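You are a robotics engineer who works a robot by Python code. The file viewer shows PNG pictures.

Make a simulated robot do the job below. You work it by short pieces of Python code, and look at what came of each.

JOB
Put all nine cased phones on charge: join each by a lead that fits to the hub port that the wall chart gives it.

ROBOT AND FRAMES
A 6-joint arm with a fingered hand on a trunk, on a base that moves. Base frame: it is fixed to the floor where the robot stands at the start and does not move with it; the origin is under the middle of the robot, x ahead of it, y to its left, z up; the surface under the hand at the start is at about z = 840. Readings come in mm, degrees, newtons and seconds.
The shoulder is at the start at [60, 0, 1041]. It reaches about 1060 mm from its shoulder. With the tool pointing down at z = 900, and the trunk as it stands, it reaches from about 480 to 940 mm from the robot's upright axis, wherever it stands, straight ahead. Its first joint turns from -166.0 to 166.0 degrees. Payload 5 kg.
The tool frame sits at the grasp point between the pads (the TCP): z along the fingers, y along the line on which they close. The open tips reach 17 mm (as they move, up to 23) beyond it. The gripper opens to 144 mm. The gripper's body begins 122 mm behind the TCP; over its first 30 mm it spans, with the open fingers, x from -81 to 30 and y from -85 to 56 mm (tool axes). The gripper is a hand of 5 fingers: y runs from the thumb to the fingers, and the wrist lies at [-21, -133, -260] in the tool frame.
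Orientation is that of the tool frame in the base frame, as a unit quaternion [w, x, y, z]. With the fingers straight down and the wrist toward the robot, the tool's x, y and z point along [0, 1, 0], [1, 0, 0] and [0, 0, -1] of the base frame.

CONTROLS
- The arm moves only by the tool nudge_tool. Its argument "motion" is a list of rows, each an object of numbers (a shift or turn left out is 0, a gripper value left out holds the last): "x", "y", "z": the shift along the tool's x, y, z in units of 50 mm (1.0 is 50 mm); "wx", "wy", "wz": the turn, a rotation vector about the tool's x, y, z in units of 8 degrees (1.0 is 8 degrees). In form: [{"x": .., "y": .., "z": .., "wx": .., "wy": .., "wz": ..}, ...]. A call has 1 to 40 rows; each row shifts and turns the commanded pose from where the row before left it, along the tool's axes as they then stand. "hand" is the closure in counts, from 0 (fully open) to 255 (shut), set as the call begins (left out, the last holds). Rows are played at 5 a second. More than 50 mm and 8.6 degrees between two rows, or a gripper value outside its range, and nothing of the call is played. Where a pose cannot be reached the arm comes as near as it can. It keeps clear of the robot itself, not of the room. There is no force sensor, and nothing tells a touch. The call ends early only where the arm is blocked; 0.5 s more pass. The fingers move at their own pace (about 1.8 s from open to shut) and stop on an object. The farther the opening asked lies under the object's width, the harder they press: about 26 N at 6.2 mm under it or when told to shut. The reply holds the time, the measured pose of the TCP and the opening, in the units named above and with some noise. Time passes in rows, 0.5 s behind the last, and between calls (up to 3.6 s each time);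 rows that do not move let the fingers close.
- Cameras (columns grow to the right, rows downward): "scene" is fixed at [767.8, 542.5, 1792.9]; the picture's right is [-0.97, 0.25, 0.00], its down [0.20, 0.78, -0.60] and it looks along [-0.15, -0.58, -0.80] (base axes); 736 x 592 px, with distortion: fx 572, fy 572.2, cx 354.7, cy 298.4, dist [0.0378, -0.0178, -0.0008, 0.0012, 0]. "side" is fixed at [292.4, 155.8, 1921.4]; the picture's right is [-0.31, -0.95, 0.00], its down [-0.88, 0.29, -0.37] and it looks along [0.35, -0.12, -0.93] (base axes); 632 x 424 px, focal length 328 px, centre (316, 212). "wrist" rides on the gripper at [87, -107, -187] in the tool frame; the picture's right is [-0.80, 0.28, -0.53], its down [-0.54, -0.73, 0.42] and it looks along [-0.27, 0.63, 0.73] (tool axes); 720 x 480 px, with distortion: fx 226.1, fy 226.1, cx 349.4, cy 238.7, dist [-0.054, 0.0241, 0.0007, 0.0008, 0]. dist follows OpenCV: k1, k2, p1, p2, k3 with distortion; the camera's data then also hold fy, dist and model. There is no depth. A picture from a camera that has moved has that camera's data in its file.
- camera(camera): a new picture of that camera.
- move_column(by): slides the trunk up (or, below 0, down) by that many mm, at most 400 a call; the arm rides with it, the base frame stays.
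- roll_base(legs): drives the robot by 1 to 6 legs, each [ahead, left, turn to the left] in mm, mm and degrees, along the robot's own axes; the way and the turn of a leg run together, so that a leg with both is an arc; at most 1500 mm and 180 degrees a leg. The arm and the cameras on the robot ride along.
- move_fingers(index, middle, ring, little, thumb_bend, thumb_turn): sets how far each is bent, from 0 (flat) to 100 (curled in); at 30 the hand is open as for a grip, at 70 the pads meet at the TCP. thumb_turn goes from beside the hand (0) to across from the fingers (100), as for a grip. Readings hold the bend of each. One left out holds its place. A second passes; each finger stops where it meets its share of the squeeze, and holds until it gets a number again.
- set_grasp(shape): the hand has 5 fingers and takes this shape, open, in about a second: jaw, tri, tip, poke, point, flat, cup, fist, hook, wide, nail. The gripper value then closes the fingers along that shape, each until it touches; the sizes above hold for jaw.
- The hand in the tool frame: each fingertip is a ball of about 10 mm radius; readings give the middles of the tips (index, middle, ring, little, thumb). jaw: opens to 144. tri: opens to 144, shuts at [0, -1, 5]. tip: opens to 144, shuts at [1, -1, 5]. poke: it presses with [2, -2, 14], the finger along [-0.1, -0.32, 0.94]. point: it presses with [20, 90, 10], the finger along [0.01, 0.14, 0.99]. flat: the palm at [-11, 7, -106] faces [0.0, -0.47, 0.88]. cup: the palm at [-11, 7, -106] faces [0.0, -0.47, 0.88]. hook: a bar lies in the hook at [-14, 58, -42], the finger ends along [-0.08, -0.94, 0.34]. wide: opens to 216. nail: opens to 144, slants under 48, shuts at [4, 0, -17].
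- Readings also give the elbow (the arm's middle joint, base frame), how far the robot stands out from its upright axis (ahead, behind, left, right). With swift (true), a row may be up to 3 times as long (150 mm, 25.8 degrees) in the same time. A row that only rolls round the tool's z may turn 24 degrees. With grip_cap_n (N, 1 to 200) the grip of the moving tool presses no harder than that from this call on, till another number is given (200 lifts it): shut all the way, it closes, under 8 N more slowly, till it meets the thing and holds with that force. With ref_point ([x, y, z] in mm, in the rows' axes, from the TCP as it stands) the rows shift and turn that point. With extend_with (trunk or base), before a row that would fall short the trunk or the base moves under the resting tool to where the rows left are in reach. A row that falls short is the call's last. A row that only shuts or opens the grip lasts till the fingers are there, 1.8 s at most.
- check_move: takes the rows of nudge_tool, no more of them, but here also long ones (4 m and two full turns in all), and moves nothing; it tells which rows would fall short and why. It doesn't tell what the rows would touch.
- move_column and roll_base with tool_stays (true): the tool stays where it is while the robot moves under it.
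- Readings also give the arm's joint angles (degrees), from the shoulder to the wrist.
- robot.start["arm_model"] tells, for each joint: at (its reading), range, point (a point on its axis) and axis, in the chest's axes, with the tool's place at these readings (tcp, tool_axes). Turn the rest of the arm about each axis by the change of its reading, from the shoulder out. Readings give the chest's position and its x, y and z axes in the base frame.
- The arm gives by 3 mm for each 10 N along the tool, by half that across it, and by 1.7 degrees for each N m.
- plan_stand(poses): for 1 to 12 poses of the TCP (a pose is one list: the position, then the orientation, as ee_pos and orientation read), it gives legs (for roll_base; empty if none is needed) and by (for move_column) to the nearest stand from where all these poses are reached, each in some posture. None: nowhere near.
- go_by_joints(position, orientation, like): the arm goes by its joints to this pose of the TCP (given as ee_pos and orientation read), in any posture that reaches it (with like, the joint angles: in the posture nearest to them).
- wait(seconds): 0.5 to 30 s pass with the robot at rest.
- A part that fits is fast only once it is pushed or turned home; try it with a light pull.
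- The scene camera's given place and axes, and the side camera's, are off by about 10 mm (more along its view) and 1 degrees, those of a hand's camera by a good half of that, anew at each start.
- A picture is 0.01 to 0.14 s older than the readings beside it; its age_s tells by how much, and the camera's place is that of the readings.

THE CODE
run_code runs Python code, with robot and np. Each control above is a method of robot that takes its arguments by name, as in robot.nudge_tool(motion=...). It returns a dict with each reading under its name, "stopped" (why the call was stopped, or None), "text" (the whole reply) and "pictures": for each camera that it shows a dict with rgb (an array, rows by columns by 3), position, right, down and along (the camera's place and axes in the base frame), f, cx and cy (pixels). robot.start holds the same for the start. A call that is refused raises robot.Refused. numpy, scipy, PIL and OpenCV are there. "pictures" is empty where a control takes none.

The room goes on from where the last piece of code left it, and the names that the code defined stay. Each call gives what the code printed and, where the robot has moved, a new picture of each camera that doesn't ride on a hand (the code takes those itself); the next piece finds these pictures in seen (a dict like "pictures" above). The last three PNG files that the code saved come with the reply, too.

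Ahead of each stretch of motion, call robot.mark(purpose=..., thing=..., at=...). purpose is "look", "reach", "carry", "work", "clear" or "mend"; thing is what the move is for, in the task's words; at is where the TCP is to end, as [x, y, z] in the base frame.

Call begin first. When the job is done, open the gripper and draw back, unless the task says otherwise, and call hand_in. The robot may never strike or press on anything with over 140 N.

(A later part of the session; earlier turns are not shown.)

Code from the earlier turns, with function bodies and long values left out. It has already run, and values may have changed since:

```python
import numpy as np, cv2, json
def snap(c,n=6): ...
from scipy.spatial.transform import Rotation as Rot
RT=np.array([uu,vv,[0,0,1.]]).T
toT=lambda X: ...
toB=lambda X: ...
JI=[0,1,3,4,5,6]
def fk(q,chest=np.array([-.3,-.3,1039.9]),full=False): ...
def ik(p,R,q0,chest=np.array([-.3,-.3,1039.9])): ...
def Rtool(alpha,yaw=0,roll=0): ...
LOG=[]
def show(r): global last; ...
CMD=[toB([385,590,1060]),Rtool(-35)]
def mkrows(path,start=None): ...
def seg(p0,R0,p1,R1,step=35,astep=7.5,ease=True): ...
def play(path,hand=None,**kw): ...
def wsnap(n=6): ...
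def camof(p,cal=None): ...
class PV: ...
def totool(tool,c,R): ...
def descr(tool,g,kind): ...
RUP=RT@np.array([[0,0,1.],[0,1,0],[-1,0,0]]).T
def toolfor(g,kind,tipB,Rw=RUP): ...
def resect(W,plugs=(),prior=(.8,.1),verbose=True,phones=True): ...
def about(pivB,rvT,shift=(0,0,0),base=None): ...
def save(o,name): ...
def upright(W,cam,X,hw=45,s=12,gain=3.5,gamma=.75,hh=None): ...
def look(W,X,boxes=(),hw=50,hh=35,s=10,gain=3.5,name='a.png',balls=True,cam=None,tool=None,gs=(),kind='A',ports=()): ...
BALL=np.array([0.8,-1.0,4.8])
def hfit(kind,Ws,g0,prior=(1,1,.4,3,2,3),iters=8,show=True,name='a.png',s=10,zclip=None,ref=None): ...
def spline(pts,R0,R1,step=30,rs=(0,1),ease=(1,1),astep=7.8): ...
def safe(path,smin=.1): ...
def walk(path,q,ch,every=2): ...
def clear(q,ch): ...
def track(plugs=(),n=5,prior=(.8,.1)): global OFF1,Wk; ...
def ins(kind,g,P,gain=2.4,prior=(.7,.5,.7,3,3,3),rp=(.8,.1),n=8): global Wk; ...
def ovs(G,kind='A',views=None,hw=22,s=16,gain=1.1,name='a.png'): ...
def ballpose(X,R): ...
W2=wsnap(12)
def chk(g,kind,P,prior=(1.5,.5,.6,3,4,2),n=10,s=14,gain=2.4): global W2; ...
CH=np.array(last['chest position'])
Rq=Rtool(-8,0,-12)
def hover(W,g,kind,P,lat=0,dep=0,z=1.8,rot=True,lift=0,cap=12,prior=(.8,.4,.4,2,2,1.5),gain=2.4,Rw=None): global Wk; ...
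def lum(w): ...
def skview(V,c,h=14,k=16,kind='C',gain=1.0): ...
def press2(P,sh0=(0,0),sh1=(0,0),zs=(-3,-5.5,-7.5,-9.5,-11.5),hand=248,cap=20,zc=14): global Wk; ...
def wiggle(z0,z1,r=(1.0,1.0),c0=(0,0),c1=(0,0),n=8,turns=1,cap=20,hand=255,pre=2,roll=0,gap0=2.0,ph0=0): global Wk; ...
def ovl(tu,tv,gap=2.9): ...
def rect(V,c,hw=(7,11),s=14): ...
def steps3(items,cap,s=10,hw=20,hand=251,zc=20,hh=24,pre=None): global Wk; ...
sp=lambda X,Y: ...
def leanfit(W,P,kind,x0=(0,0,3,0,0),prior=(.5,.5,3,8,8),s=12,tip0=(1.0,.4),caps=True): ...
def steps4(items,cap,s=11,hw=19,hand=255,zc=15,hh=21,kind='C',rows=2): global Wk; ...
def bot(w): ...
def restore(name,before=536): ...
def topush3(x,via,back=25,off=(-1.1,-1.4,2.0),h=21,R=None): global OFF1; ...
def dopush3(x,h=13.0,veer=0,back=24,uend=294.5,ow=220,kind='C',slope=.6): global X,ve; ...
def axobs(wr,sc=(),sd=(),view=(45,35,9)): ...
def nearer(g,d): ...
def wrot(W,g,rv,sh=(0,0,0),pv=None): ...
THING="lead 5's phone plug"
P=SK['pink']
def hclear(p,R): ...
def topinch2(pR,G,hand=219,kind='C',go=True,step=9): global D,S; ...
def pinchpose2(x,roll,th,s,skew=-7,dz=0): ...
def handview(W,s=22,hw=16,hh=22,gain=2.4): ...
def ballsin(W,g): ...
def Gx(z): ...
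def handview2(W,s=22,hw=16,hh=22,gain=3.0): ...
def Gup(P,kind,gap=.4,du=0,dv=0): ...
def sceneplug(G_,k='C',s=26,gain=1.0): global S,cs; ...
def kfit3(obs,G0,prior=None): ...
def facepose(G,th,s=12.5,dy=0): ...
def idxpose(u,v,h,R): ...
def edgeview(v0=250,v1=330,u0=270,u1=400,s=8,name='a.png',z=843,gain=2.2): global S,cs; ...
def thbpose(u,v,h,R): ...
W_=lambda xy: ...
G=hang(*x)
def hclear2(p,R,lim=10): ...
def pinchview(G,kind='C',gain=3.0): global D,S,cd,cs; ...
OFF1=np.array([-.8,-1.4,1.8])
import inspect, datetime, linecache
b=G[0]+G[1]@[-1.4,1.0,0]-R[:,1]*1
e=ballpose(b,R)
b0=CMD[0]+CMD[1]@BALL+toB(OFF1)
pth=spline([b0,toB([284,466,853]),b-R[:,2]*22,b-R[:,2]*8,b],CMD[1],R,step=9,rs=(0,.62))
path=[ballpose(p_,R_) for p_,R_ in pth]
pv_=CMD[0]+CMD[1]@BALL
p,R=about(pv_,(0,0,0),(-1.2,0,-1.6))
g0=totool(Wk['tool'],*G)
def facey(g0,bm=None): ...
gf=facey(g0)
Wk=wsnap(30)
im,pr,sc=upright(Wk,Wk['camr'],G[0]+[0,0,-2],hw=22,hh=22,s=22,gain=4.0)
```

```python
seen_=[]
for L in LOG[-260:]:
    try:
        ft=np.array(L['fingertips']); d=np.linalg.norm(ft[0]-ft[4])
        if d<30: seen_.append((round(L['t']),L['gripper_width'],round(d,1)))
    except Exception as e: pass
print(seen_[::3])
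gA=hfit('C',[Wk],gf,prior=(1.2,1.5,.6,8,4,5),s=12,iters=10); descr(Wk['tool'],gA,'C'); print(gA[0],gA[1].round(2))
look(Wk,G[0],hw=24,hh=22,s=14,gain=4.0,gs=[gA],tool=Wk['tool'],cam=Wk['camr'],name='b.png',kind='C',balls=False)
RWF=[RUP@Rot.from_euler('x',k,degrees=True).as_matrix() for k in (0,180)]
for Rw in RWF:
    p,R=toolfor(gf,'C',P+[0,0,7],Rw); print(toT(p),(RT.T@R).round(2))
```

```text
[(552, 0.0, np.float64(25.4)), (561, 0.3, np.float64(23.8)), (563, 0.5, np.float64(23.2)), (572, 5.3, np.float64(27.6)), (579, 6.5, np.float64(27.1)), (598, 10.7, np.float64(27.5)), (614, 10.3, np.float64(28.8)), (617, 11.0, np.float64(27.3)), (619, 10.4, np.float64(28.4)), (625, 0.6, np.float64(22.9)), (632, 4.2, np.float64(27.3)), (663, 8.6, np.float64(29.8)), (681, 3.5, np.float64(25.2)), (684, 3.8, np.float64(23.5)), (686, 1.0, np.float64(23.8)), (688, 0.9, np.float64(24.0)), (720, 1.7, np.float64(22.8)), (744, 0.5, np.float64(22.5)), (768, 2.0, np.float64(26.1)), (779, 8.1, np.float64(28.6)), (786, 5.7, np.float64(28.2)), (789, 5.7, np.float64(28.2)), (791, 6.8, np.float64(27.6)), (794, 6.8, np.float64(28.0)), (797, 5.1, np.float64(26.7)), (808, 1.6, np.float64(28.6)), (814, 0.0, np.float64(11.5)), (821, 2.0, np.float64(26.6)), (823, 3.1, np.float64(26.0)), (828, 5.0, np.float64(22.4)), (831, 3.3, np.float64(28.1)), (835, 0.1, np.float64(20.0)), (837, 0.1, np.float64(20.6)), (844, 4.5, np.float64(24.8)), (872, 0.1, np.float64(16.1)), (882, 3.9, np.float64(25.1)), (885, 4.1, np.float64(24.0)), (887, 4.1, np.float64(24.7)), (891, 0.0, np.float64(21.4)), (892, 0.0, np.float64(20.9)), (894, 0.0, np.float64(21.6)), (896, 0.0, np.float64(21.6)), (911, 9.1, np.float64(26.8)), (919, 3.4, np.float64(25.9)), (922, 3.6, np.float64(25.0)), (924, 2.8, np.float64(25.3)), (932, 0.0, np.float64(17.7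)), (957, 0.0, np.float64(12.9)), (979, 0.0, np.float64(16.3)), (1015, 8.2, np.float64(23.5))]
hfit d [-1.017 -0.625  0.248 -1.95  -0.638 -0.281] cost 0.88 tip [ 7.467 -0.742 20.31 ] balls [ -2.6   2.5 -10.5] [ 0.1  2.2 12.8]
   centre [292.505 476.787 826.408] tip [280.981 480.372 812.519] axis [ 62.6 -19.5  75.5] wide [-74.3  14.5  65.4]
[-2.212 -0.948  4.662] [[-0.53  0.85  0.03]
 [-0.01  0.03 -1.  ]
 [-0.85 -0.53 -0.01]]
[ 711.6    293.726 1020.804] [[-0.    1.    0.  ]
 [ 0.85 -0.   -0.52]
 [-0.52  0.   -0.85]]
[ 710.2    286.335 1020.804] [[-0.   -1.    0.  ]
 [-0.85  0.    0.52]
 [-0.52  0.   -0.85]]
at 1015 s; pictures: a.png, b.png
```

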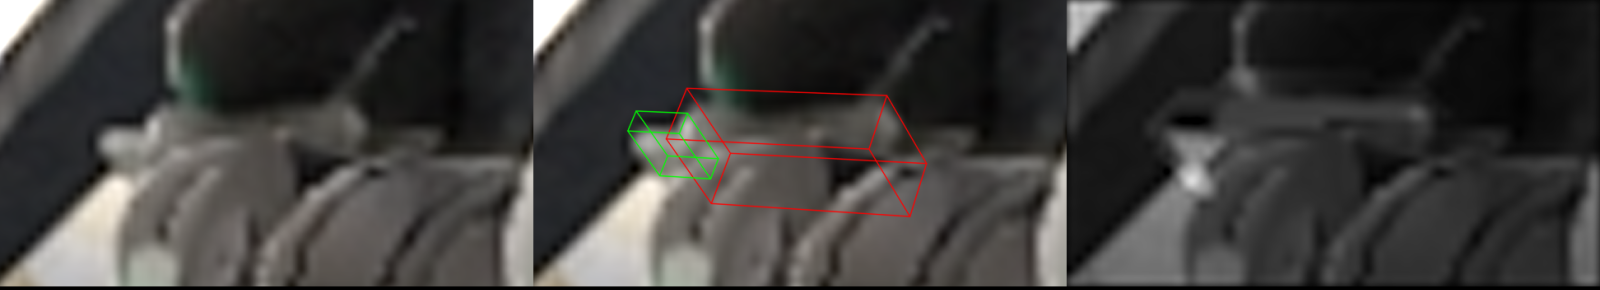

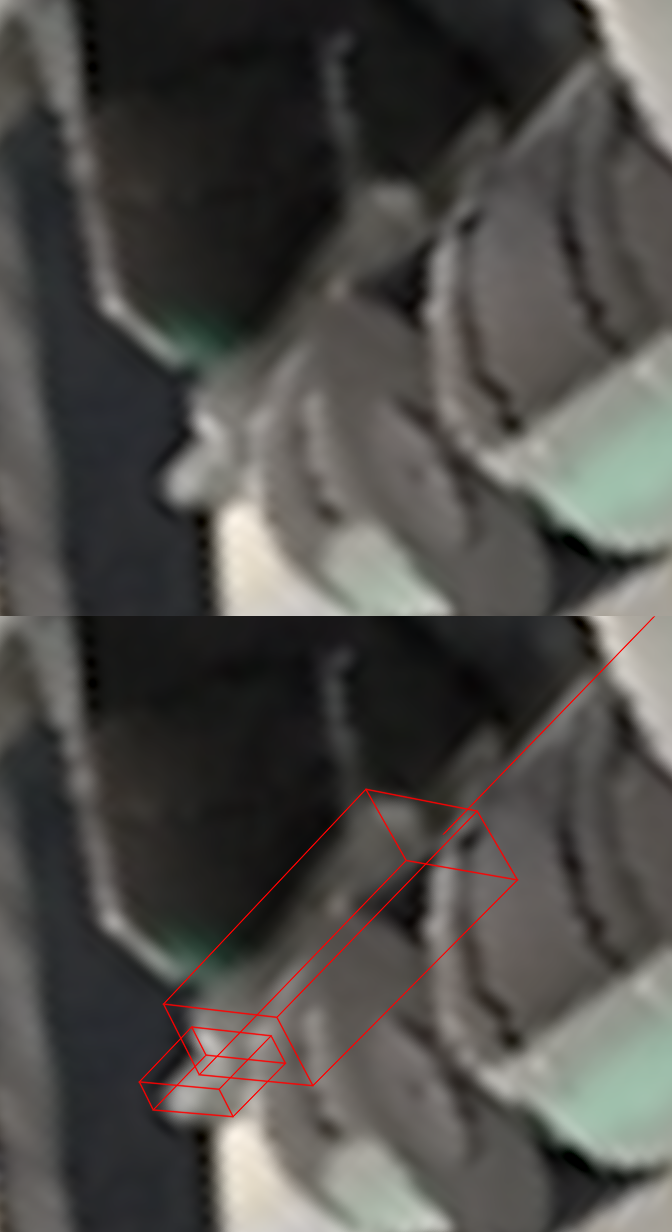

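```python
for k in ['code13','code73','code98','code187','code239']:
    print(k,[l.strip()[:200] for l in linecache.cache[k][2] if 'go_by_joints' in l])
g=gA; RwF=RWF[0]
pE,RE=toolfor(g,'C',P+[0,0,8],RwF); pB_=pE+toB([-22,6,34])
qB,e_,s_=ik(pB_,RE,[17,37,0,84,-45,46,55],CH); print('B',toT(pB_),qB.round(),e_,s_)
qE,e_,s_=ik(pE,RE,qB,CH); print('E',qE.round(),e_,s_,clear(qE,CH))
for pa,Ra in [((330,455,930),Rtool(0,-20,4)),((400,430,990),Rtool(5,-25,4)),((450,400,1030),Rtool(5,-25,0))]:
    qA,e_,s_=ik(toB(pa),Ra,last['joint angles'],CH); print('A',pa,qA.round(),round(s_,2))
    for t in np.linspace(0,1,9):
        q=qA+(qB-qA)*t; p,R=fk(q,CH); o=clear(q,CH)
        print('   ',toT(p).round(),toT(R@g[1][:,0]).round(2),toT(R[:,1]).round(2),'cord %.0f'%np.linalg.norm(toT(p)-[635,337,905]),{k:int(v) for k,v in o.items() if v<100})
```

```text
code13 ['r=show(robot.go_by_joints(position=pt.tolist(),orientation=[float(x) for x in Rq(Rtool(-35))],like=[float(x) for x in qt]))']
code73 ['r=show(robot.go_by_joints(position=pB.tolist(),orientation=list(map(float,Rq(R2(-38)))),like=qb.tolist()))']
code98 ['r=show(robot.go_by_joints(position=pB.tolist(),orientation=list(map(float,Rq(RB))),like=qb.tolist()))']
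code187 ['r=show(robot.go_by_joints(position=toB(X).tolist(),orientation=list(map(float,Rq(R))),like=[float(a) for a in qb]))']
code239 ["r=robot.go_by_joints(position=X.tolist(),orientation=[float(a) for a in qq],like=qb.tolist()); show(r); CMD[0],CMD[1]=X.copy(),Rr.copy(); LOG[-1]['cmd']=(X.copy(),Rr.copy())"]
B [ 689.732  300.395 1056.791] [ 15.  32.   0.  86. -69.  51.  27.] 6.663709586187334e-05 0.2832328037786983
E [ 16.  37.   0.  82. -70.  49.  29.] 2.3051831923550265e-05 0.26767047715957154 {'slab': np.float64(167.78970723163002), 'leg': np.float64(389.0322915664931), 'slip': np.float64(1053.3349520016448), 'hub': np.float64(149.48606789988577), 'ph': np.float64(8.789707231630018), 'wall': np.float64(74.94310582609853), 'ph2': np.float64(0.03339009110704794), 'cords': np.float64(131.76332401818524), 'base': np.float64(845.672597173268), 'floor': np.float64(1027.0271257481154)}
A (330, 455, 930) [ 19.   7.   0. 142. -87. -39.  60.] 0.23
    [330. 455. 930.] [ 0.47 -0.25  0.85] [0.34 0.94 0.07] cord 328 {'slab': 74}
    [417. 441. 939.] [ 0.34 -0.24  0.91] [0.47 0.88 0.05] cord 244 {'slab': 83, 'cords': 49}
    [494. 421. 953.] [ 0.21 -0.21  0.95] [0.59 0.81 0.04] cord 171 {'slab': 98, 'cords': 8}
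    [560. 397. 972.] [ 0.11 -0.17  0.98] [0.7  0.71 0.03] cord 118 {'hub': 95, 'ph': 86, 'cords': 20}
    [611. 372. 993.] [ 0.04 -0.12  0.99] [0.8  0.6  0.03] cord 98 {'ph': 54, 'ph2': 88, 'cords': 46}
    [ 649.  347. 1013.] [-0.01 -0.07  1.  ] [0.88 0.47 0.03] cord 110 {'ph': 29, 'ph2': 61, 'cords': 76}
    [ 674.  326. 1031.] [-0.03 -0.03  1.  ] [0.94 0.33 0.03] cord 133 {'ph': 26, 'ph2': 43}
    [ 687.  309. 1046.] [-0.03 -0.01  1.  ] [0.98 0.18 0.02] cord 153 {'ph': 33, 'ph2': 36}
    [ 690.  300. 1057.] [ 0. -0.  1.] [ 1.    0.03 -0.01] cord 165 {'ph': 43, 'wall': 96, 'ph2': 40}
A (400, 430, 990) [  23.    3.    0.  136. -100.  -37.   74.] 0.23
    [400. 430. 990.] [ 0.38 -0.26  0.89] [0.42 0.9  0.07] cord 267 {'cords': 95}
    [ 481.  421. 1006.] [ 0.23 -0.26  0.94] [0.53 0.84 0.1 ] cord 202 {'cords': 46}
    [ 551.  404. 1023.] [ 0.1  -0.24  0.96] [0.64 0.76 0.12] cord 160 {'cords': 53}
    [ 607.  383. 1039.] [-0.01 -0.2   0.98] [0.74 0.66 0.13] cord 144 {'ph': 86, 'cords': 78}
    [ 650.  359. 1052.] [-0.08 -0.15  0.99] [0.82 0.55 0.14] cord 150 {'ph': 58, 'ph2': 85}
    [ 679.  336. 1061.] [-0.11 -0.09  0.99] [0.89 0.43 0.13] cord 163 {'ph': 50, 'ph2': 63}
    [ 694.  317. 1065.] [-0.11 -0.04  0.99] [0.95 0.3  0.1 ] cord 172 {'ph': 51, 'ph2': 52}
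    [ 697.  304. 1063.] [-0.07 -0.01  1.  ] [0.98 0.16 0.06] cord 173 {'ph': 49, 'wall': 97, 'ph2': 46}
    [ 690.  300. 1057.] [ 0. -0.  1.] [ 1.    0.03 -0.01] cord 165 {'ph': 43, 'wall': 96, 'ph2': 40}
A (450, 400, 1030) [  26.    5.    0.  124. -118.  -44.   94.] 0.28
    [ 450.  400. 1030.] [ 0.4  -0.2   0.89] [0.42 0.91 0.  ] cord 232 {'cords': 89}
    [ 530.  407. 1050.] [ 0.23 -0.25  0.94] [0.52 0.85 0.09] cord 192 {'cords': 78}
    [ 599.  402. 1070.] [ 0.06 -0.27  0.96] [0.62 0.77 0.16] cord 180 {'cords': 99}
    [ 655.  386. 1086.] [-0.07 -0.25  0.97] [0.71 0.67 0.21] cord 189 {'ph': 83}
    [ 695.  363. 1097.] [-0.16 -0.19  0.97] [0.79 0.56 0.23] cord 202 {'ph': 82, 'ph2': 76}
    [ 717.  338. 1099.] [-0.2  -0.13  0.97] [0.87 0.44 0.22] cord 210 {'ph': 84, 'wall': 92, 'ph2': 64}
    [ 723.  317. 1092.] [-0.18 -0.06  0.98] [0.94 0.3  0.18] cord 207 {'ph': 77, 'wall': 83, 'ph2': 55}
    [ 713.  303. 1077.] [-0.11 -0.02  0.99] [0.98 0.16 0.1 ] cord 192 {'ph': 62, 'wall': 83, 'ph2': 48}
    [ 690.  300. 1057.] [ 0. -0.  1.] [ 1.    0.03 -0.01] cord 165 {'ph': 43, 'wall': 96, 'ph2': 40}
at 1015 s; pictures: none, as the robot has not moved
```

```python
def gbj(p,R,q):
    r=robot.go_by_joints(position=[float(a) for a in p],orientation=[float(a) for a in Rq(R)],like=[float(a) for a in q]); show(r)
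    CMD[0],CMD[1]=np.array(p,float).copy(),R.copy(); LOG[-1]['cmd']=(CMD[0].copy(),CMD[1].copy())
    print('   meas-cmd',toT(np.array(r['ee_pos'])-p).round(1),r['fingertips'][0],r['fingertips'][4]); 
    if r['stopped']: print(r['text'])
    return r
path=spline([CMD[0],CMD[0]+toB([-4,-1,16]),toB([305,468,900]),toB([400,430,995])],CMD[1],Rtool(5,-25,4),step=28,rs=(.1,1))
print([min(hclear2(*q).values(),default=99) for q in path[:4]]); walk(path,last['joint angles'],CH,0); safe(path)
robot.mark(purpose='carry',thing=THING,at=list(pE))
play(path,hand=255,grip_cap_n=13)
ft=np.array(last['fingertips']); d_=np.linalg.norm(ft[0]-ft[4]); print(d_)
if d_>21:
    gbj(pB_,RE,qB)
    g=ins('C',g,P,prior=(1.5,1.5,.6,6,4,8),rp=(2,.3),n=14)
    look(Wk,Wk['tool'][0]+[0,0,-28],hw=36,hh=44,s=11,gain=2.2,gs=[g],tool=Wk['tool'],cam=Wk['camr'],ports=[P],name='b.png',kind='C',balls=False)
```

```text
[9.1, 99, 99, 99]
  min {'slab': 5, 'leg': 102, 'slip': 776, 'hub': 215, 'ph': 225, 'wall': 369, 'ph2': 272, 'cords': 99, 'base': 544, 'floor': 850}
   rows 10 jstep 5 smin 0.23 [  18.    2.  135. -102.  -46.   51.] [ 23.  27. 140. -81. -37.  76.] cam z 1032
t 1017.8 T [401.081 429.648 996.2  ] alpha 6.3 y [0.421 0.905 0.07 ] w 4.7 stop None q [22.7, 1.7, 0.0, 135.3, -101.7, -37.4, 76.1] chest [48.7, 202.8, 1167.8]
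   n 10 cmd [400. 430. 995.] meas-cmd [ 1.081 -0.352  1.2  ] rot [-0.042 -0.117  0.05 ] tips [0.9, 9.7, 5.6] [-0.7, -13.9, 4.1]
23.701687703621445
Traceback (most recent call last):
  File "code683", line 13, in <module>
    gbj(pB_,RE,qB)
    ~~~^^^^^^^^^^^
  File "code683", line 2, in gbj
    r=robot.go_by_joints(position=[float(a) for a in p],orientation=[float(a) for a in Rq(R)],like=[float(a) for a in q]); show(r)
                                                                                       ~~^^^
TypeError: 'numpy.ndarray' object is not callable
at 1018 s; pictures: scene, side
```

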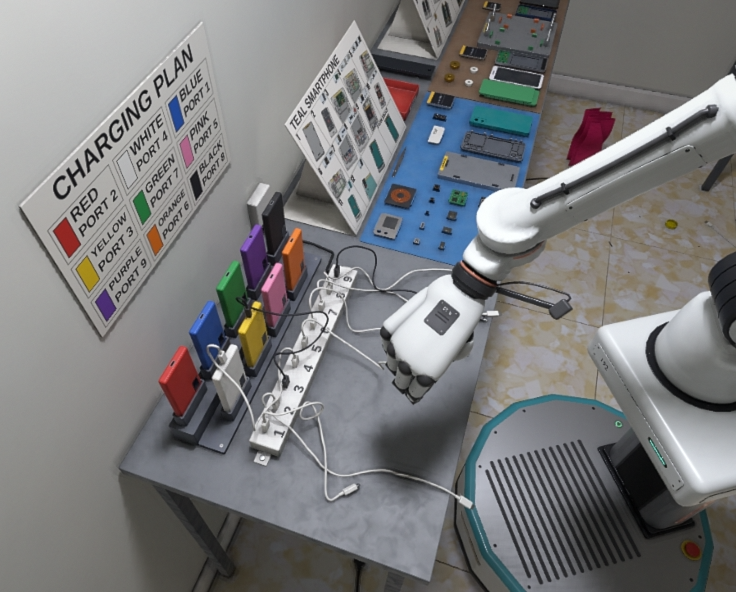

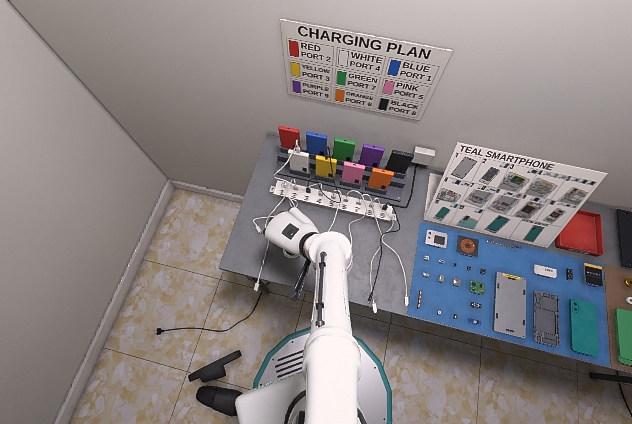

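```python
def gbj(p,R,q):
    qq=Rot.from_matrix(R).as_quat(); qq=[float(qq[3])]+[float(a) for a in qq[:3]]
    r=robot.go_by_joints(position=[float(a) for a in p],orientation=qq,like=[float(a) for a in q]); show(r)
    CMD[0],CMD[1]=np.array(p,float).copy(),R.copy(); LOG[-1]['cmd']=(CMD[0].copy(),CMD[1].copy())
    print('   meas-cmd',toT(np.array(r['ee_pos'])-p).round(1),r['fingertips'][0],r['fingertips'][4]); 
    if r['stopped']: print(r['text'])
    return r
Wa=wsnap(12); resect(Wa,prior=(2,.3)); ia=look(Wa,Wa['tool'][0]+Wa['tool'][1]@g[0],hw=24,hh=24,s=14,gain=2.2,gs=[g],tool=Wa['tool'],cam=Wa['camr'],name='c.png',kind='C',balls=False)
gbj(pB_,RE,qB)
g=ins('C',g,P,prior=(1.5,1.5,.6,6,4,8),rp=(2,.3),n=14)
look(Wk,Wk['tool'][0]+[0,0,-28],hw=36,hh=44,s=11,gain=2.2,gs=[g],tool=Wk['tool'],cam=Wk['camr'],ports=[P],name='b.png',kind='C',balls=False)
```

```text
resect n 14 7 cost 37/157 d [-0.806 -0.704  0.251  0.001  0.064 -0.034] tool [398.582 428.942 997.331] -cmd [-1.418 -1.058  2.331] rot [-0.028 -0.125  0.087]
Traceback (most recent call last):
  File "code684", line 9, in <module>
    gbj(pB_,RE,qB)
    ~~~^^^^^^^^^^^
  File "code684", line 3, in gbj
    r=robot.go_by_joints(position=[float(a) for a in p],orientation=qq,like=[float(a) for a in q]); show(r)
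Refused: it found no way there; nothing moved
at 1019 s; pictures: scene, side, c.png
```

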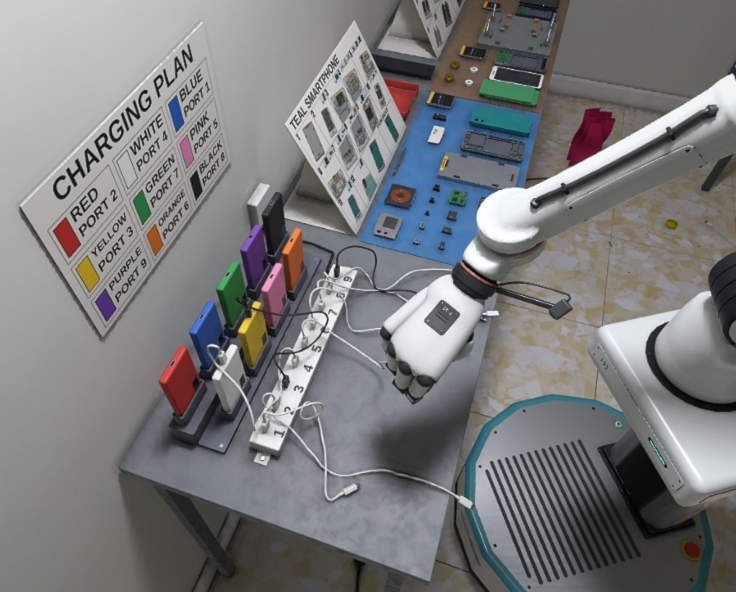

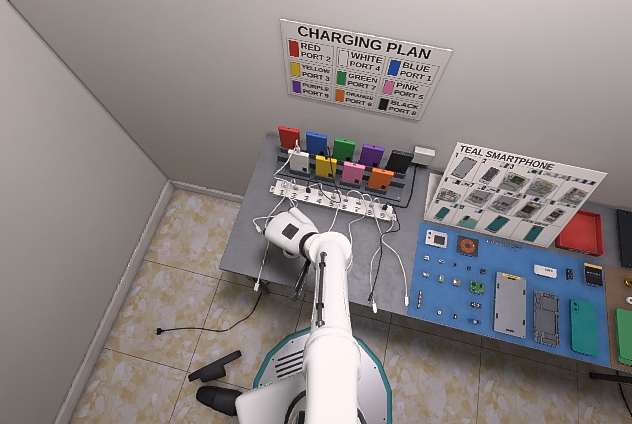

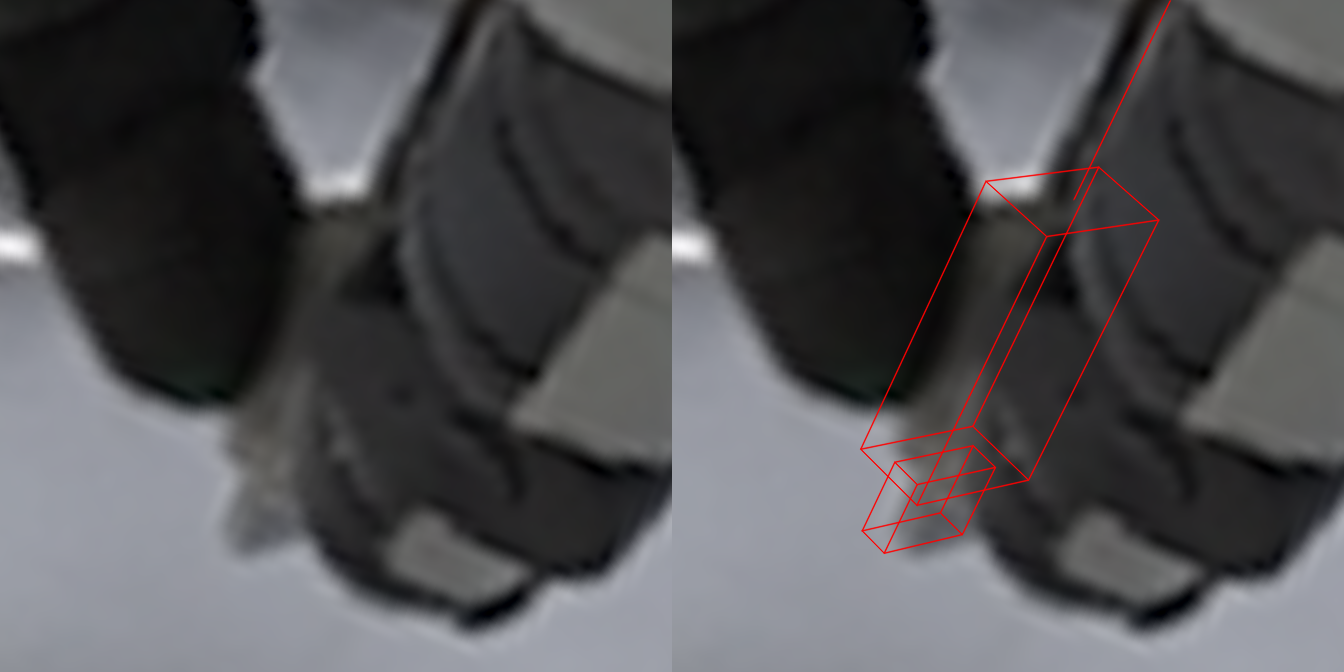

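```python
g=hfit('C',[Wa],(g[0]+g[1]@[0,-2,0],g[1]),prior=(1.5,2,.6,6,4,8),s=12,iters=10); descr(Wa['tool'],g,'C'); print(g[0],g[1].round(2))
pE,RE=toolfor(g,'C',P+[0,0,8],RwF); print('alpha',np.degrees(np.arccos(-RE[2,2])))
done=False
for off in ([-40,15,65],[-90,35,70],[-150,60,70]):
    pB_=pE+toB(off); qB,e_,s_=ik(pB_,RE,[17,37,0,84,-65,46,30],CH); print(off,qB.round(),round(s_,2))
    try: gbj(pB_,RE,qB); done=True; break
    except robot.Refused as e: print('refused',e)
if not done:
    pth=seg(CMD[0],CMD[1],pE+toB([-40,15,65]),RE,step=45,astep=8,ease=False); r=robot.check_move(motion=mkrows(pth)); print(r['text'])
else:
    Wk=wsnap(12); resect(Wk,prior=(2,.3)); look(Wk,Wk['tool'][0]+Wk['tool'][1]@g[0],hw=24,hh=24,s=14,gain=2.2,gs=[g],tool=Wk['tool'],cam=Wk['camr'],name='b.png',kind='C',balls=False); save(Wk['rgb'],'c.png')
```

```text
hfit d [-0.112  0.127  0.216 -4.764  2.751  0.62 ] cost 1.17 tip [ 5.823 -1.915 21.447] balls [ -1.9   5.3 -10.5] [-0.7  1.9 13. ]
   centre [402.068 426.392 991.874] tip [394.902 430.238 975.368] axis [ 38.9 -20.9  89.7] wide [-77.4  45.4  44.2]
[-3.738 -1.226  5.741] [[-0.52  0.85  0.08]
 [ 0.04  0.12 -0.99]
 [-0.85 -0.51 -0.09]]
alpha 31.394488804537833
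[-40, 15, 65] [ 14.  25.   0.  93. -70.  46.  29.] 0.27
refused it found no way there; nothing moved
[-90, 35, 70] [ 10.  18.   0. 101. -73.  48.  34.] 0.29
refused it found no way there; nothing moved
[-150, 60, 70] [  5.  12.   0. 110. -75.  52.  39.] 0.31
refused it found no way there; nothing moved
would fall short: row 5, 6, 7, 8, 9 (row 5: joint 4 at its end (1 is at the shoulder); short by 22.0 mm and 6.0 degrees; another posture of the arm reaches the last pose; with extend_with the robot looks for a place from which the rows are in reach)
fingertips at the last pose, as now bent (base frame): [[740.0, -108.0, 1084.0], [742.0, -71.0, 1166.0], [732.0, -84.0, 1187.0], [725.0, -92.0, 1201.0], [719.0, -99.0, 1085.0]]
at 1019 s; pictures: scene, side, a.png
```

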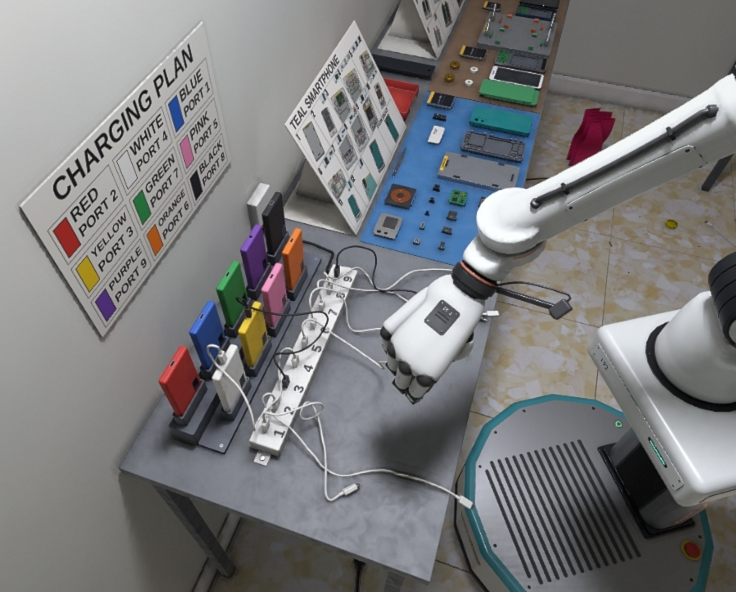

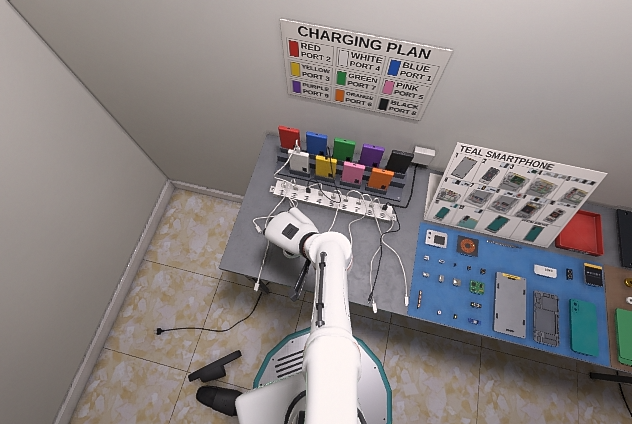

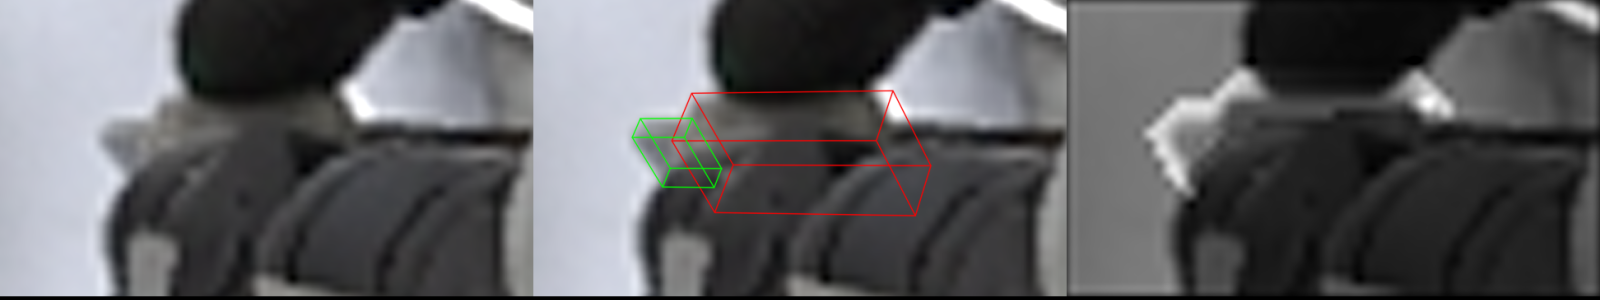

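```python
def roundpath(ptsB,ayr,q0,step=32,jst=15,N=240):
    """positions: spline through ptsB; orientation: spline through rotation list ayr (same count); rows spaced by joint step"""
    from scipy.interpolate import CubicSpline
    from scipy.spatial.transform import RotationSpline
    Pp=np.array(ptsB,float); tt=np.linspace(0,1,len(Pp)); c_=CubicSpline(tt,Pp,bc_type='natural'); rs_=RotationSpline(tt,Rot.from_matrix(np.array(ayr)))
    T_=np.linspace(0,1,N); q=np.array(q0,float); L=[0]; pr_=None; Q=[]; sm=9
    for t in T_:
        p,R=c_(t),rs_(t).as_matrix(); qn,e,s=ik(p,R,q,CH); sm=min(sm,s)
        if pr_ is not None: L.append(L[-1]+max(np.linalg.norm(p-pr_[0])/step,np.degrees(Rot.from_matrix(pr_[1].T@R).magnitude())/7.5,np.abs(qn-q).max()/jst))
        pr_=(p,R); q=qn; Q.append(q.copy())
    n=int(np.ceil(L[-1]*1.12)); k=np.arange(1,n+1)/n; k=.75*k+.25*(3*k*k-2*k**3)
    ts=np.interp(k*L[-1],L,T_); Q=np.array(Q)
    return [(c_(t),rs_(t).as_matrix()) for t in ts],sm,Q[:,JI].min(0).round(),Q[:,JI].max(0).round(),q
pB_=pE+toB([-14,6,26])
for a1,y1,r1 in [(35,-45,0),(45,-45,0),(50,-50,0),(55,-50,0),(45,-50,15),(45,-50,-15),(35,-50,20),(35,-50,-20),(55,-60,0)]:
    pth,sm,lo,hi,qe=roundpath([CMD[0],toB([570,345,1065]),pB_],[CMD[1],Rtool(a1,y1,r1),RE],last['joint angles'],N=120)
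    print(a1,y1,r1,len(pth),round(sm,3),lo,hi,qe[JI].round())
```

```text
35 -45 0 20 0.028 [  16.   -0.   90. -256.  -43.   76.] [  23.   31.  135. -102.   -4.  235.] [  16.   31.   90. -230.  -43.  235.]
45 -45 0 15 0.0 [  12.   -2.   90. -122.  -37.   33.] [ 23.  31. 135. -72.  43.  76.] [ 16.  31.  90. -72.  43.  33.]
50 -50 0 25 0.011 [   8.   -2.   90. -286.  -43.   76.] [  23.   31.  135. -102.   -2.  255.] [  16.   31.   90. -230.  -43.  235.]
55 -50 0 27 0.006 [   6.   -3.   90. -291.  -43.   75.] [  23.   31.  136. -102.   -1.  260.] [  16.   31.   90. -230.  -43.  235.]
45 -50 15 20 0.076 [  12.   -3.   90. -102.  -43. -125.] [ 23.  31. 140. 130. -13.  76.] [  16.   31.   90.  130.  -43. -125.]
45 -50 -15 18 0.122 [   8.    0.   90. -237.  -43.   76.] [  23.   31.  135. -102.  -18.  235.] [  16.   31.   90. -230.  -43.  235.]
35 -50 20 19 0.12 [  16.   -2.   90. -102.  -43. -125.] [ 23.  31. 140. 130. -21.  76.] [  16.   31.   90.  130.  -43. -125.]
35 -50 -20 15 0.182 [  11.    1.   90. -230.  -43.   76.] [  23.   31.  135. -102.  -27.  235.] [  16.   31.   90. -230.  -43.  235.]
55 -60 0 24 0.031 [   2.   -2.   90. -270.  -52.   76.] [  23.   31.  135. -102.   -5.  257.] [  16.   31.   90. -230.  -43.  235.]
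at 1019 s; pictures: none, as the robot has not moved
```

```python
pth,sm,lo,hi,qe=roundpath([CMD[0],toB([570,345,1065]),pB_],[CMD[1],Rtool(35,-50,19),RE],last['joint angles'],N=160)
path=pth[:-1]+[pth[-1]]
walk(path,last['joint angles'],CH,0); safe(path,smin=.09); r=robot.check_move(motion=mkrows(path)); print(r['text'][:200])
assert 'fall short' not in r['text'] or 'no row' in r['text'] or 'none' in r['text'].lower()
robot.mark(purpose='carry',thing=THING,at=list(pE))
play(path+[path[-1]],hand=255,grip_cap_n=13)
g=ins('C',g,P,prior=(1.5,1.5,.6,6,4,8),rp=(2,.3),n=14)
look(Wk,Wk['tool'][0]+[0,0,-24],hw=32,hh=40,s=13,gain=2.2,gs=[g],tool=Wk['tool'],cam=Wk['camr'],ports=[P],name='b.png',kind='C',balls=False); save(Wk['rgb'],'c.png')
```

```text
min {'slab': 148, 'leg': 254, 'slip': 980, 'hub': 169, 'ph': 35, 'wall': 94, 'ph2': 32, 'cords': 79, 'base': 721, 'floor': 1011}
   rows 19 jstep 15 smin 0.11 [  16.   -2.   90.  -99.  -43. -125.] [ 23.  31. 139. 130. -20.  72.] cam z 1128
every row is in reach
fingertips at the last pose, as now bent (base frame): [[757.0, -130.0, 1045.0], [758.0, -93.0, 1127.0], [748.0, -105.0, 1148.0], [742.0, -113.0, 1162.0], [736.0, -121.0, 1046.0]
t 1023.6 T [ 695.91   301.146 1050.7  ] alpha 6.4 y [0.992 0.121 0.039] w 5.5 stop None q [15.8, 30.0, 0.0, 90.8, 129.5, -42.2, -124.7] chest [50.4, 202.5, 1169.7]
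   n 20 cmd [ 697.285  302.296 1049.005] meas-cmd [-1.375 -1.15   1.695] rot [ 0.005 -0.077  0.222] tips [0.9, 9.7, 5.6] [-0.3, -14.3, 2.6]
resect n 9 8 cost 62/245 d [ 0.149  0.199 -0.633  0.088  0.029  0.109] tool [ 696.149  301.701 1050.796] -cmd [-1.136 -0.595  1.792] rot [ 0.076 -0.21   0.243]
hfit d [ 0.058 -0.373 -0.03   1.299 -0.4   -0.121] cost 0.76 tip [ 5.497 -1.795 21.583] balls [ -2.    5.4 -10.5] [ 0.4  3.7 13.5]
   centre [ 695.834  295.065 1047.84 ] tip [ 696.029  295.131 1029.441] axis [ -1.1  -0.4 100. ] wide [ -2.7 100.    0.3]
   tip-target [-14.87   5.1   35.84]
at 1024 s; pictures: scene, side, a.png, b.png, c.png
```

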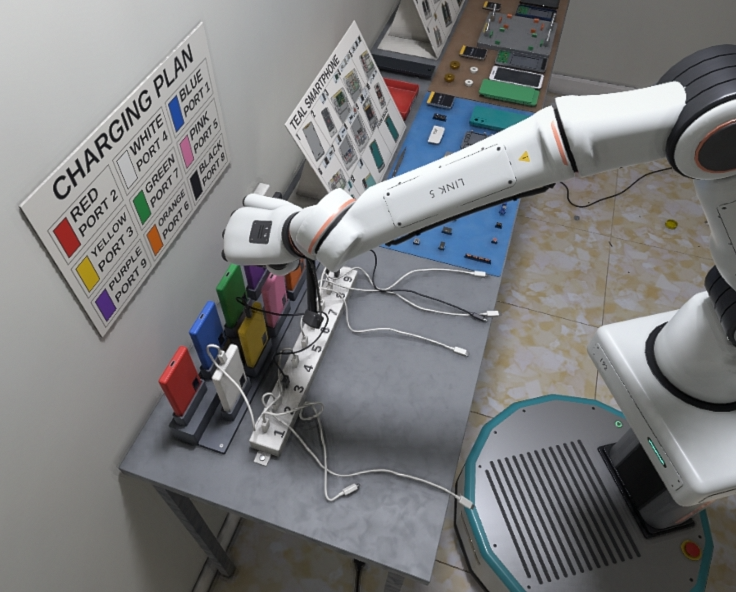

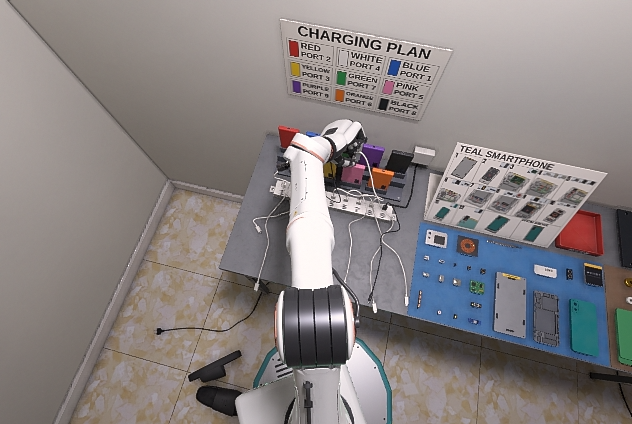

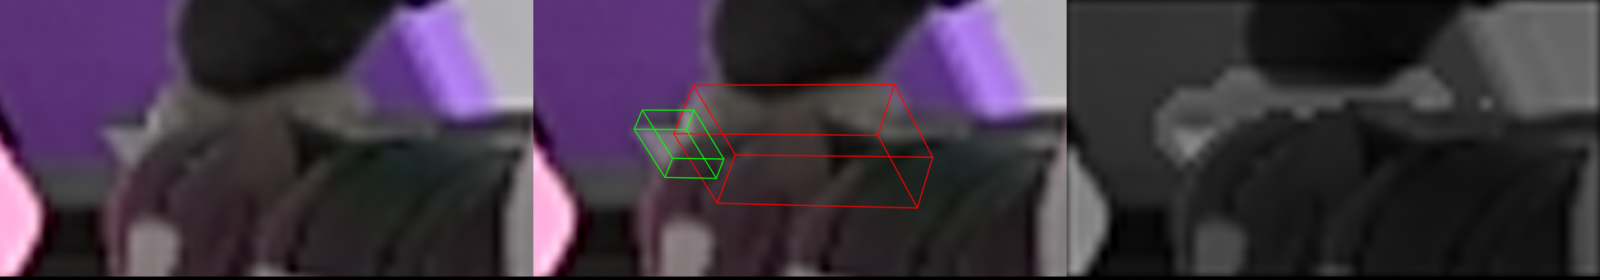

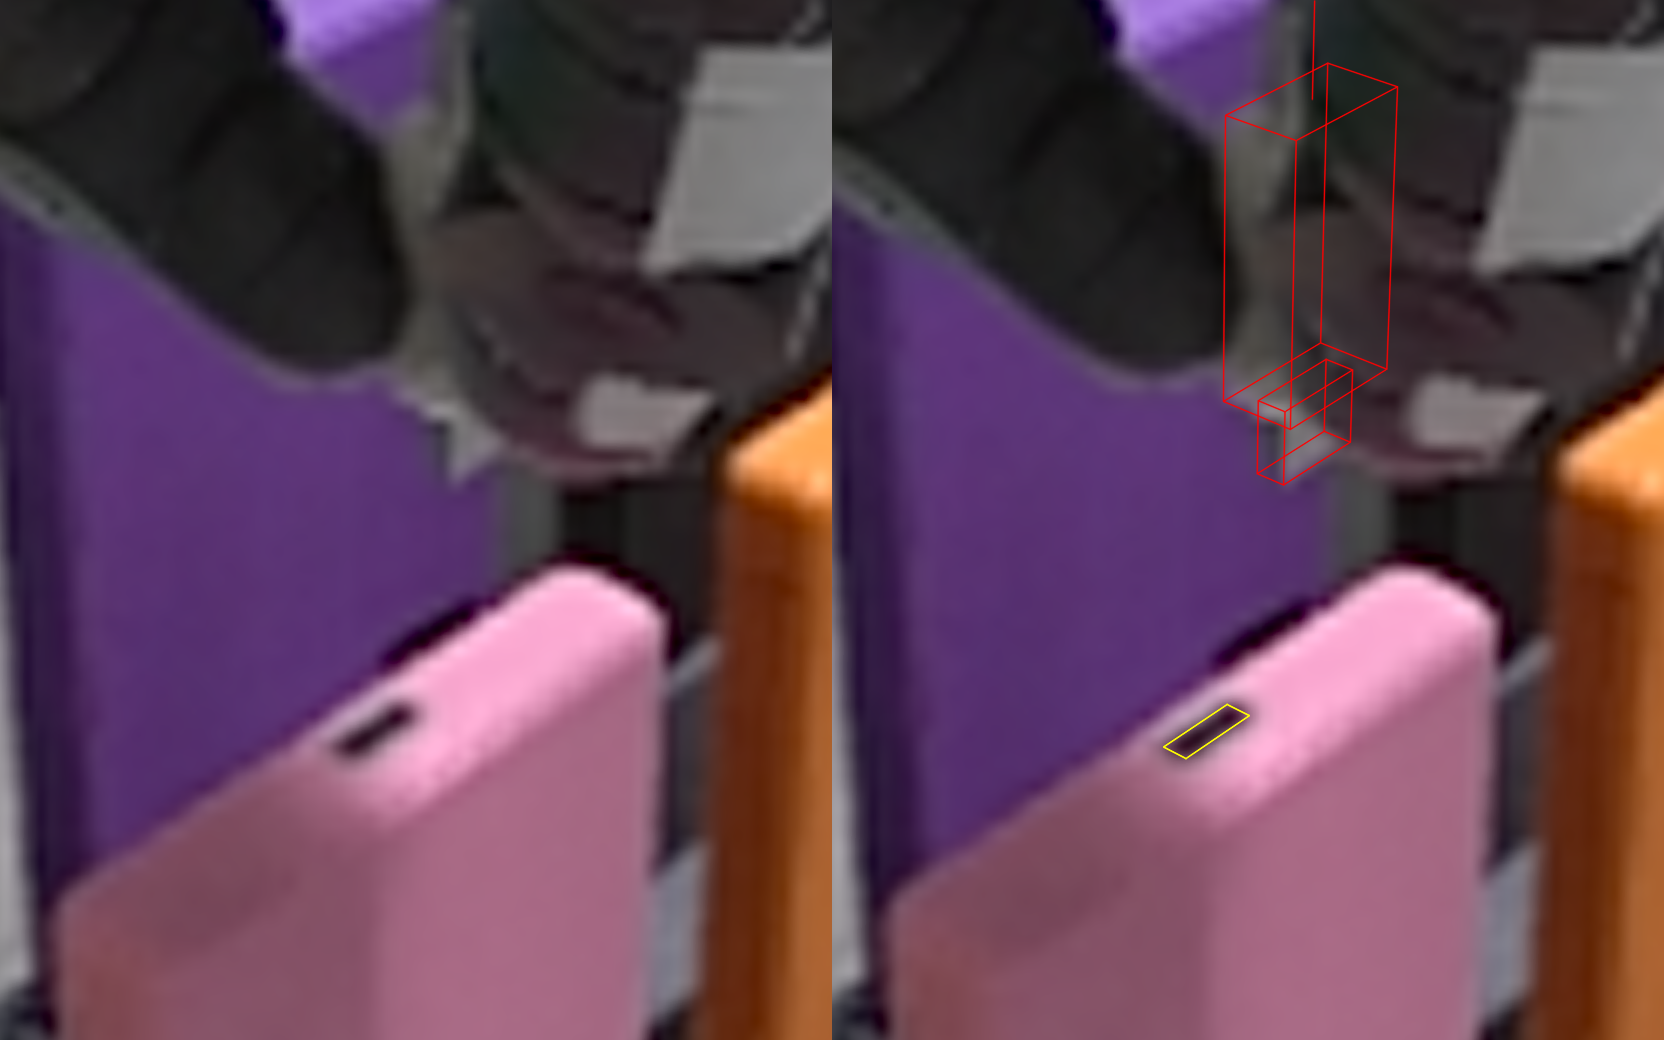

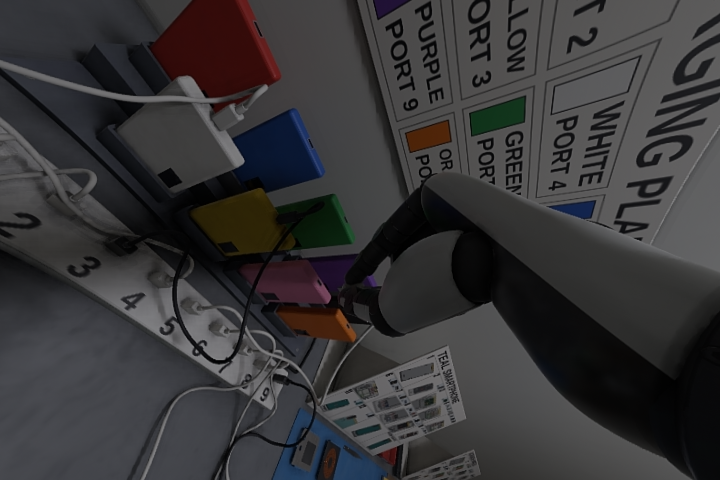

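```python
ex=g[1][:,0]; ez=np.array([0,-1.,0]); ez=ez-ex*(ez@ex); ez/=np.linalg.norm(ez)
g1=nearer((g[0],np.array([ex,np.cross(ez,ex),ez]).T),1.3)
g=hfit('C',[Wk],g1,prior=(.8,.5,.4,1,3,3),s=12,iters=8,show=False); descr(Wk['tool'],g,'C'); print(g[0],g[1].round(2))
g=hover(Wk,g,'C',P,z=2.2,cap=13,Rw=RwF,prior=(.5,.3,.3,1,1.5,1.5),gain=2.6)
S=snap('scene',12); cs=camof(S); D=snap('side',12); cd=camof(D); ovs((Wk['tool'][0]+Wk['tool'][1]@g[0],Wk['tool'][1]@g[1]),'C',views=[(S,cs),(D,cd)],hw=15,s=16,gain=1.3) if False else None
```

```text
hfit d [ 0.007  0.    -0.12   0.139 -0.195 -0.229] cost 0.75 tip [ 6.056 -2.189 20.49 ] balls [ -2.7   3.4 -11.5] [-0.2  4.  12.6]
   centre [ 695.236  295.972 1048.465] tip [ 695.485  296.118 1030.068] axis [ -1.4  -0.8 100. ] wide [-12.4  99.2   0.6]
[-3.591 -1.694  4.83 ] [[-0.52  0.85 -0.02]
 [ 0.03 -0.   -1.  ]
 [-0.85 -0.52 -0.02]]
   rows 11 jstep 1 smin 0.25 [  15.   31.   83.  130.  -49. -124.] [  16.   38.   90.  132.  -43. -119.] cam z 1126
t 1026.0 T [ 712.645  295.891 1016.   ] alpha 1.2 y [1.    0.001 0.021] w 5.6 stop None q [15.5, 37.8, 0.0, 83.3, 132.5, -49.0, -119.5] chest [50.6, 202.5, 1169.7]
   n 11 cmd [ 713.682  296.213 1014.681] meas-cmd [-1.037 -0.321  1.319] rot [0.117 0.13  0.463] tips [0.9, 9.7, 5.6] [-0.3, -14.3, 2.6]
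resect n 5 8 cost 36/196 d [ 1.271  0.5   -0.458 -0.022  0.015  0.047] tool [ 712.603  295.772 1016.321] -cmd [-1.079 -0.44   1.639] rot [0.137 0.143 0.403]
hfit d [-0.051  0.026  0.016 -0.003 -0.269 -0.22 ] cost 0.92 tip [ 6.167 -2.12  20.483] balls [ -2.7   3.4 -11.5] [-0.1  4.  12.6]
   centre [ 710.942  290.211 1013.999] tip [710.913 290.308 995.599] axis [  0.2  -0.5 100. ] wide [ -0.3 100.    0.5]
   tip-target [0.01 0.28 2.  ] lat -0.19 dep -0.20 w 5.6
at 1026 s; pictures: scene, side, a.png
```

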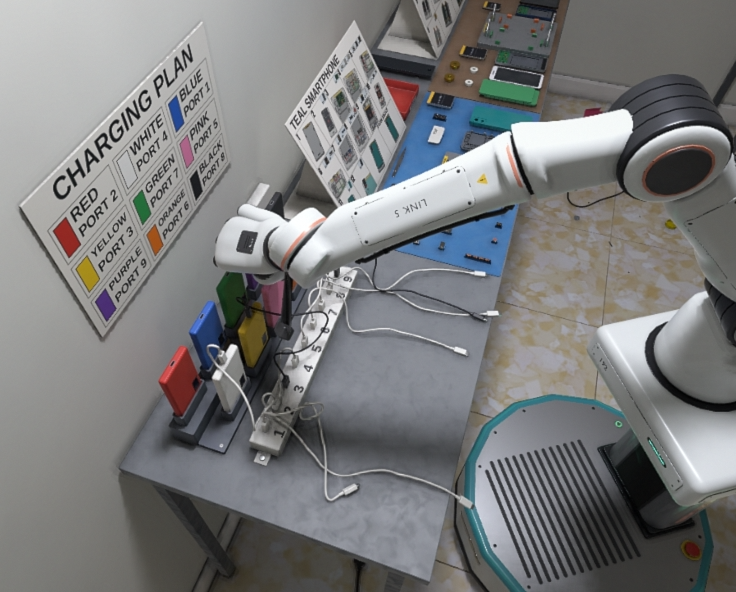

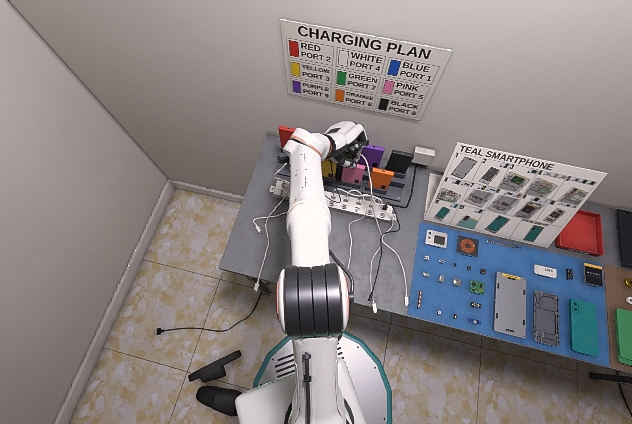

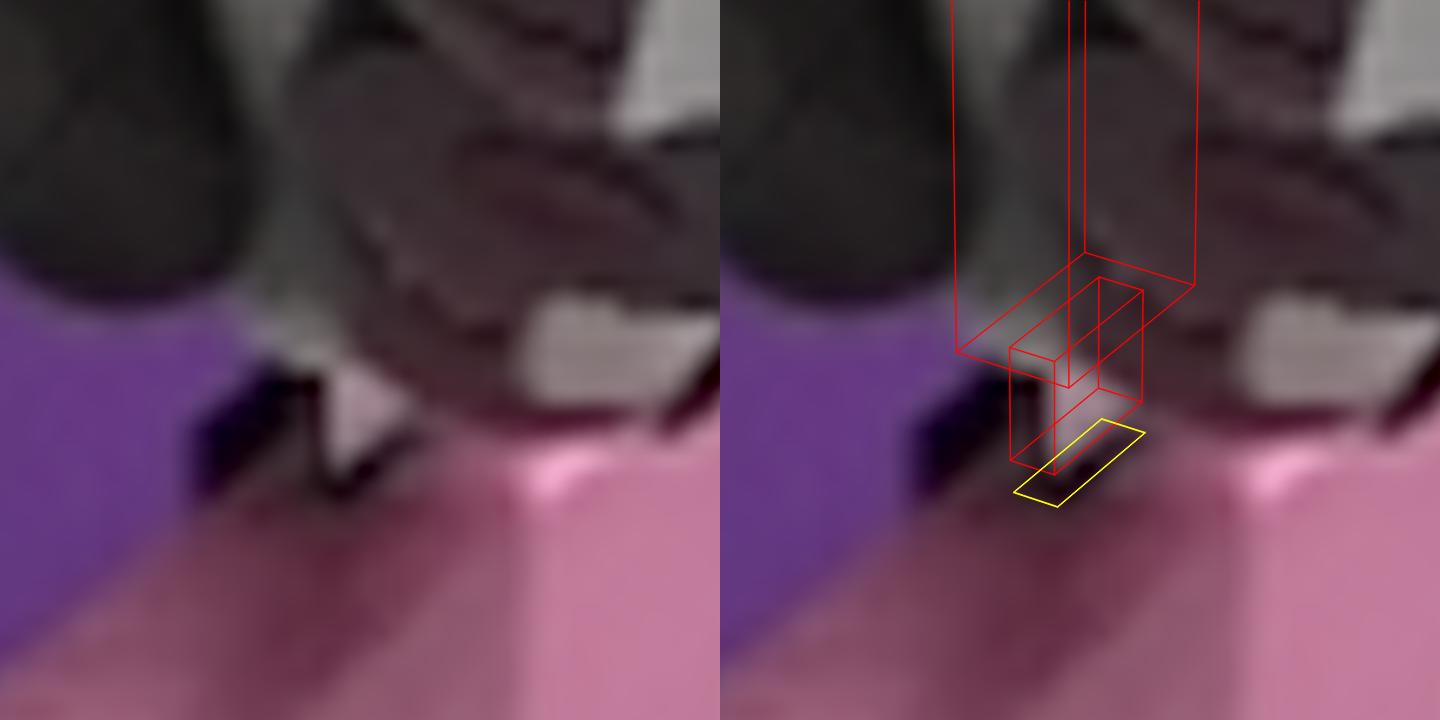

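```python
p0,R0=CMD[0].copy(),CMD[1].copy(); piv=P.copy()
robot.mark(purpose='work',thing=THING,at=list(p0+[0,0,-5]))
steps4([((-.35,-.25,-1.6),(0,0,0)),((-.35,-.25,-3.3),(0,0,0)),((-.35,-.25,-5.0),(0,0,0))],13,s=20,hw=15,zc=9,hh=18)
g=chk(g,'C',P,prior=(1.5,.5,.5,2,3,3),gain=3)
save(np.hstack([upright(W2,W2['camr'],P+[0,0,9],hw=15,hh=18,s=20,gain=4)[0]]),'c.png')
```

```text
(-0.35, -0.25, -1.6) (0, 0, 0) t 1026.5 z 1015.5 lag [-0.6  0.1  2.4] w 5.6 [0.9 9.7 5.6] [ -0.3 -14.3   2.6] balls [11.6  3.8 16.8] [-12.5   4.5  19.5]
(-0.35, -0.25, -3.3) (0, 0, 0) t 1027.3 z 1014.0 lag [-0.7 -0.4  2.6] w 6.1 [0.9 9.7 5.6] [ -0.3 -14.3   2.6] balls [11.5  3.3 15.4] [-12.6   4.   18.1]
(-0.35, -0.25, -5.0) (0, 0, 0) t 1028.1 z 1013.0 lag [-1.1  0.   3.3] w 6.1 [0.9 9.7 5.6] [ -0.3 -14.3   2.6] balls [11.2  3.7 14.3] [-12.9   4.4  17. ]
resect n 5 8 cost 36/188 d [-0.559 -0.28  -0.681 -0.074 -0.039  0.124] tool [ 712.267  295.972 1012.983] -cmd [-1.065  0.009  3.302] rot [ 0.097  0.046 -0.069]
hfit d [ 0.591 -0.042  0.02   0.081  0.501  0.134] cost 0.67 tip [ 5.78  -2.288 20.023] balls [ -3.2   3.4 -11.5] [-0.8  4.  12.5]
   centre [ 710.543  290.378 1011.253] tip [710.385 290.42  992.854] axis [  0.9  -0.2 100. ] wide [  0.4 100.    0.2]
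tip-P [-0.515  0.389 -0.746] w 6.1
at 1028 s; pictures: scene, side, a.png, c.png
```

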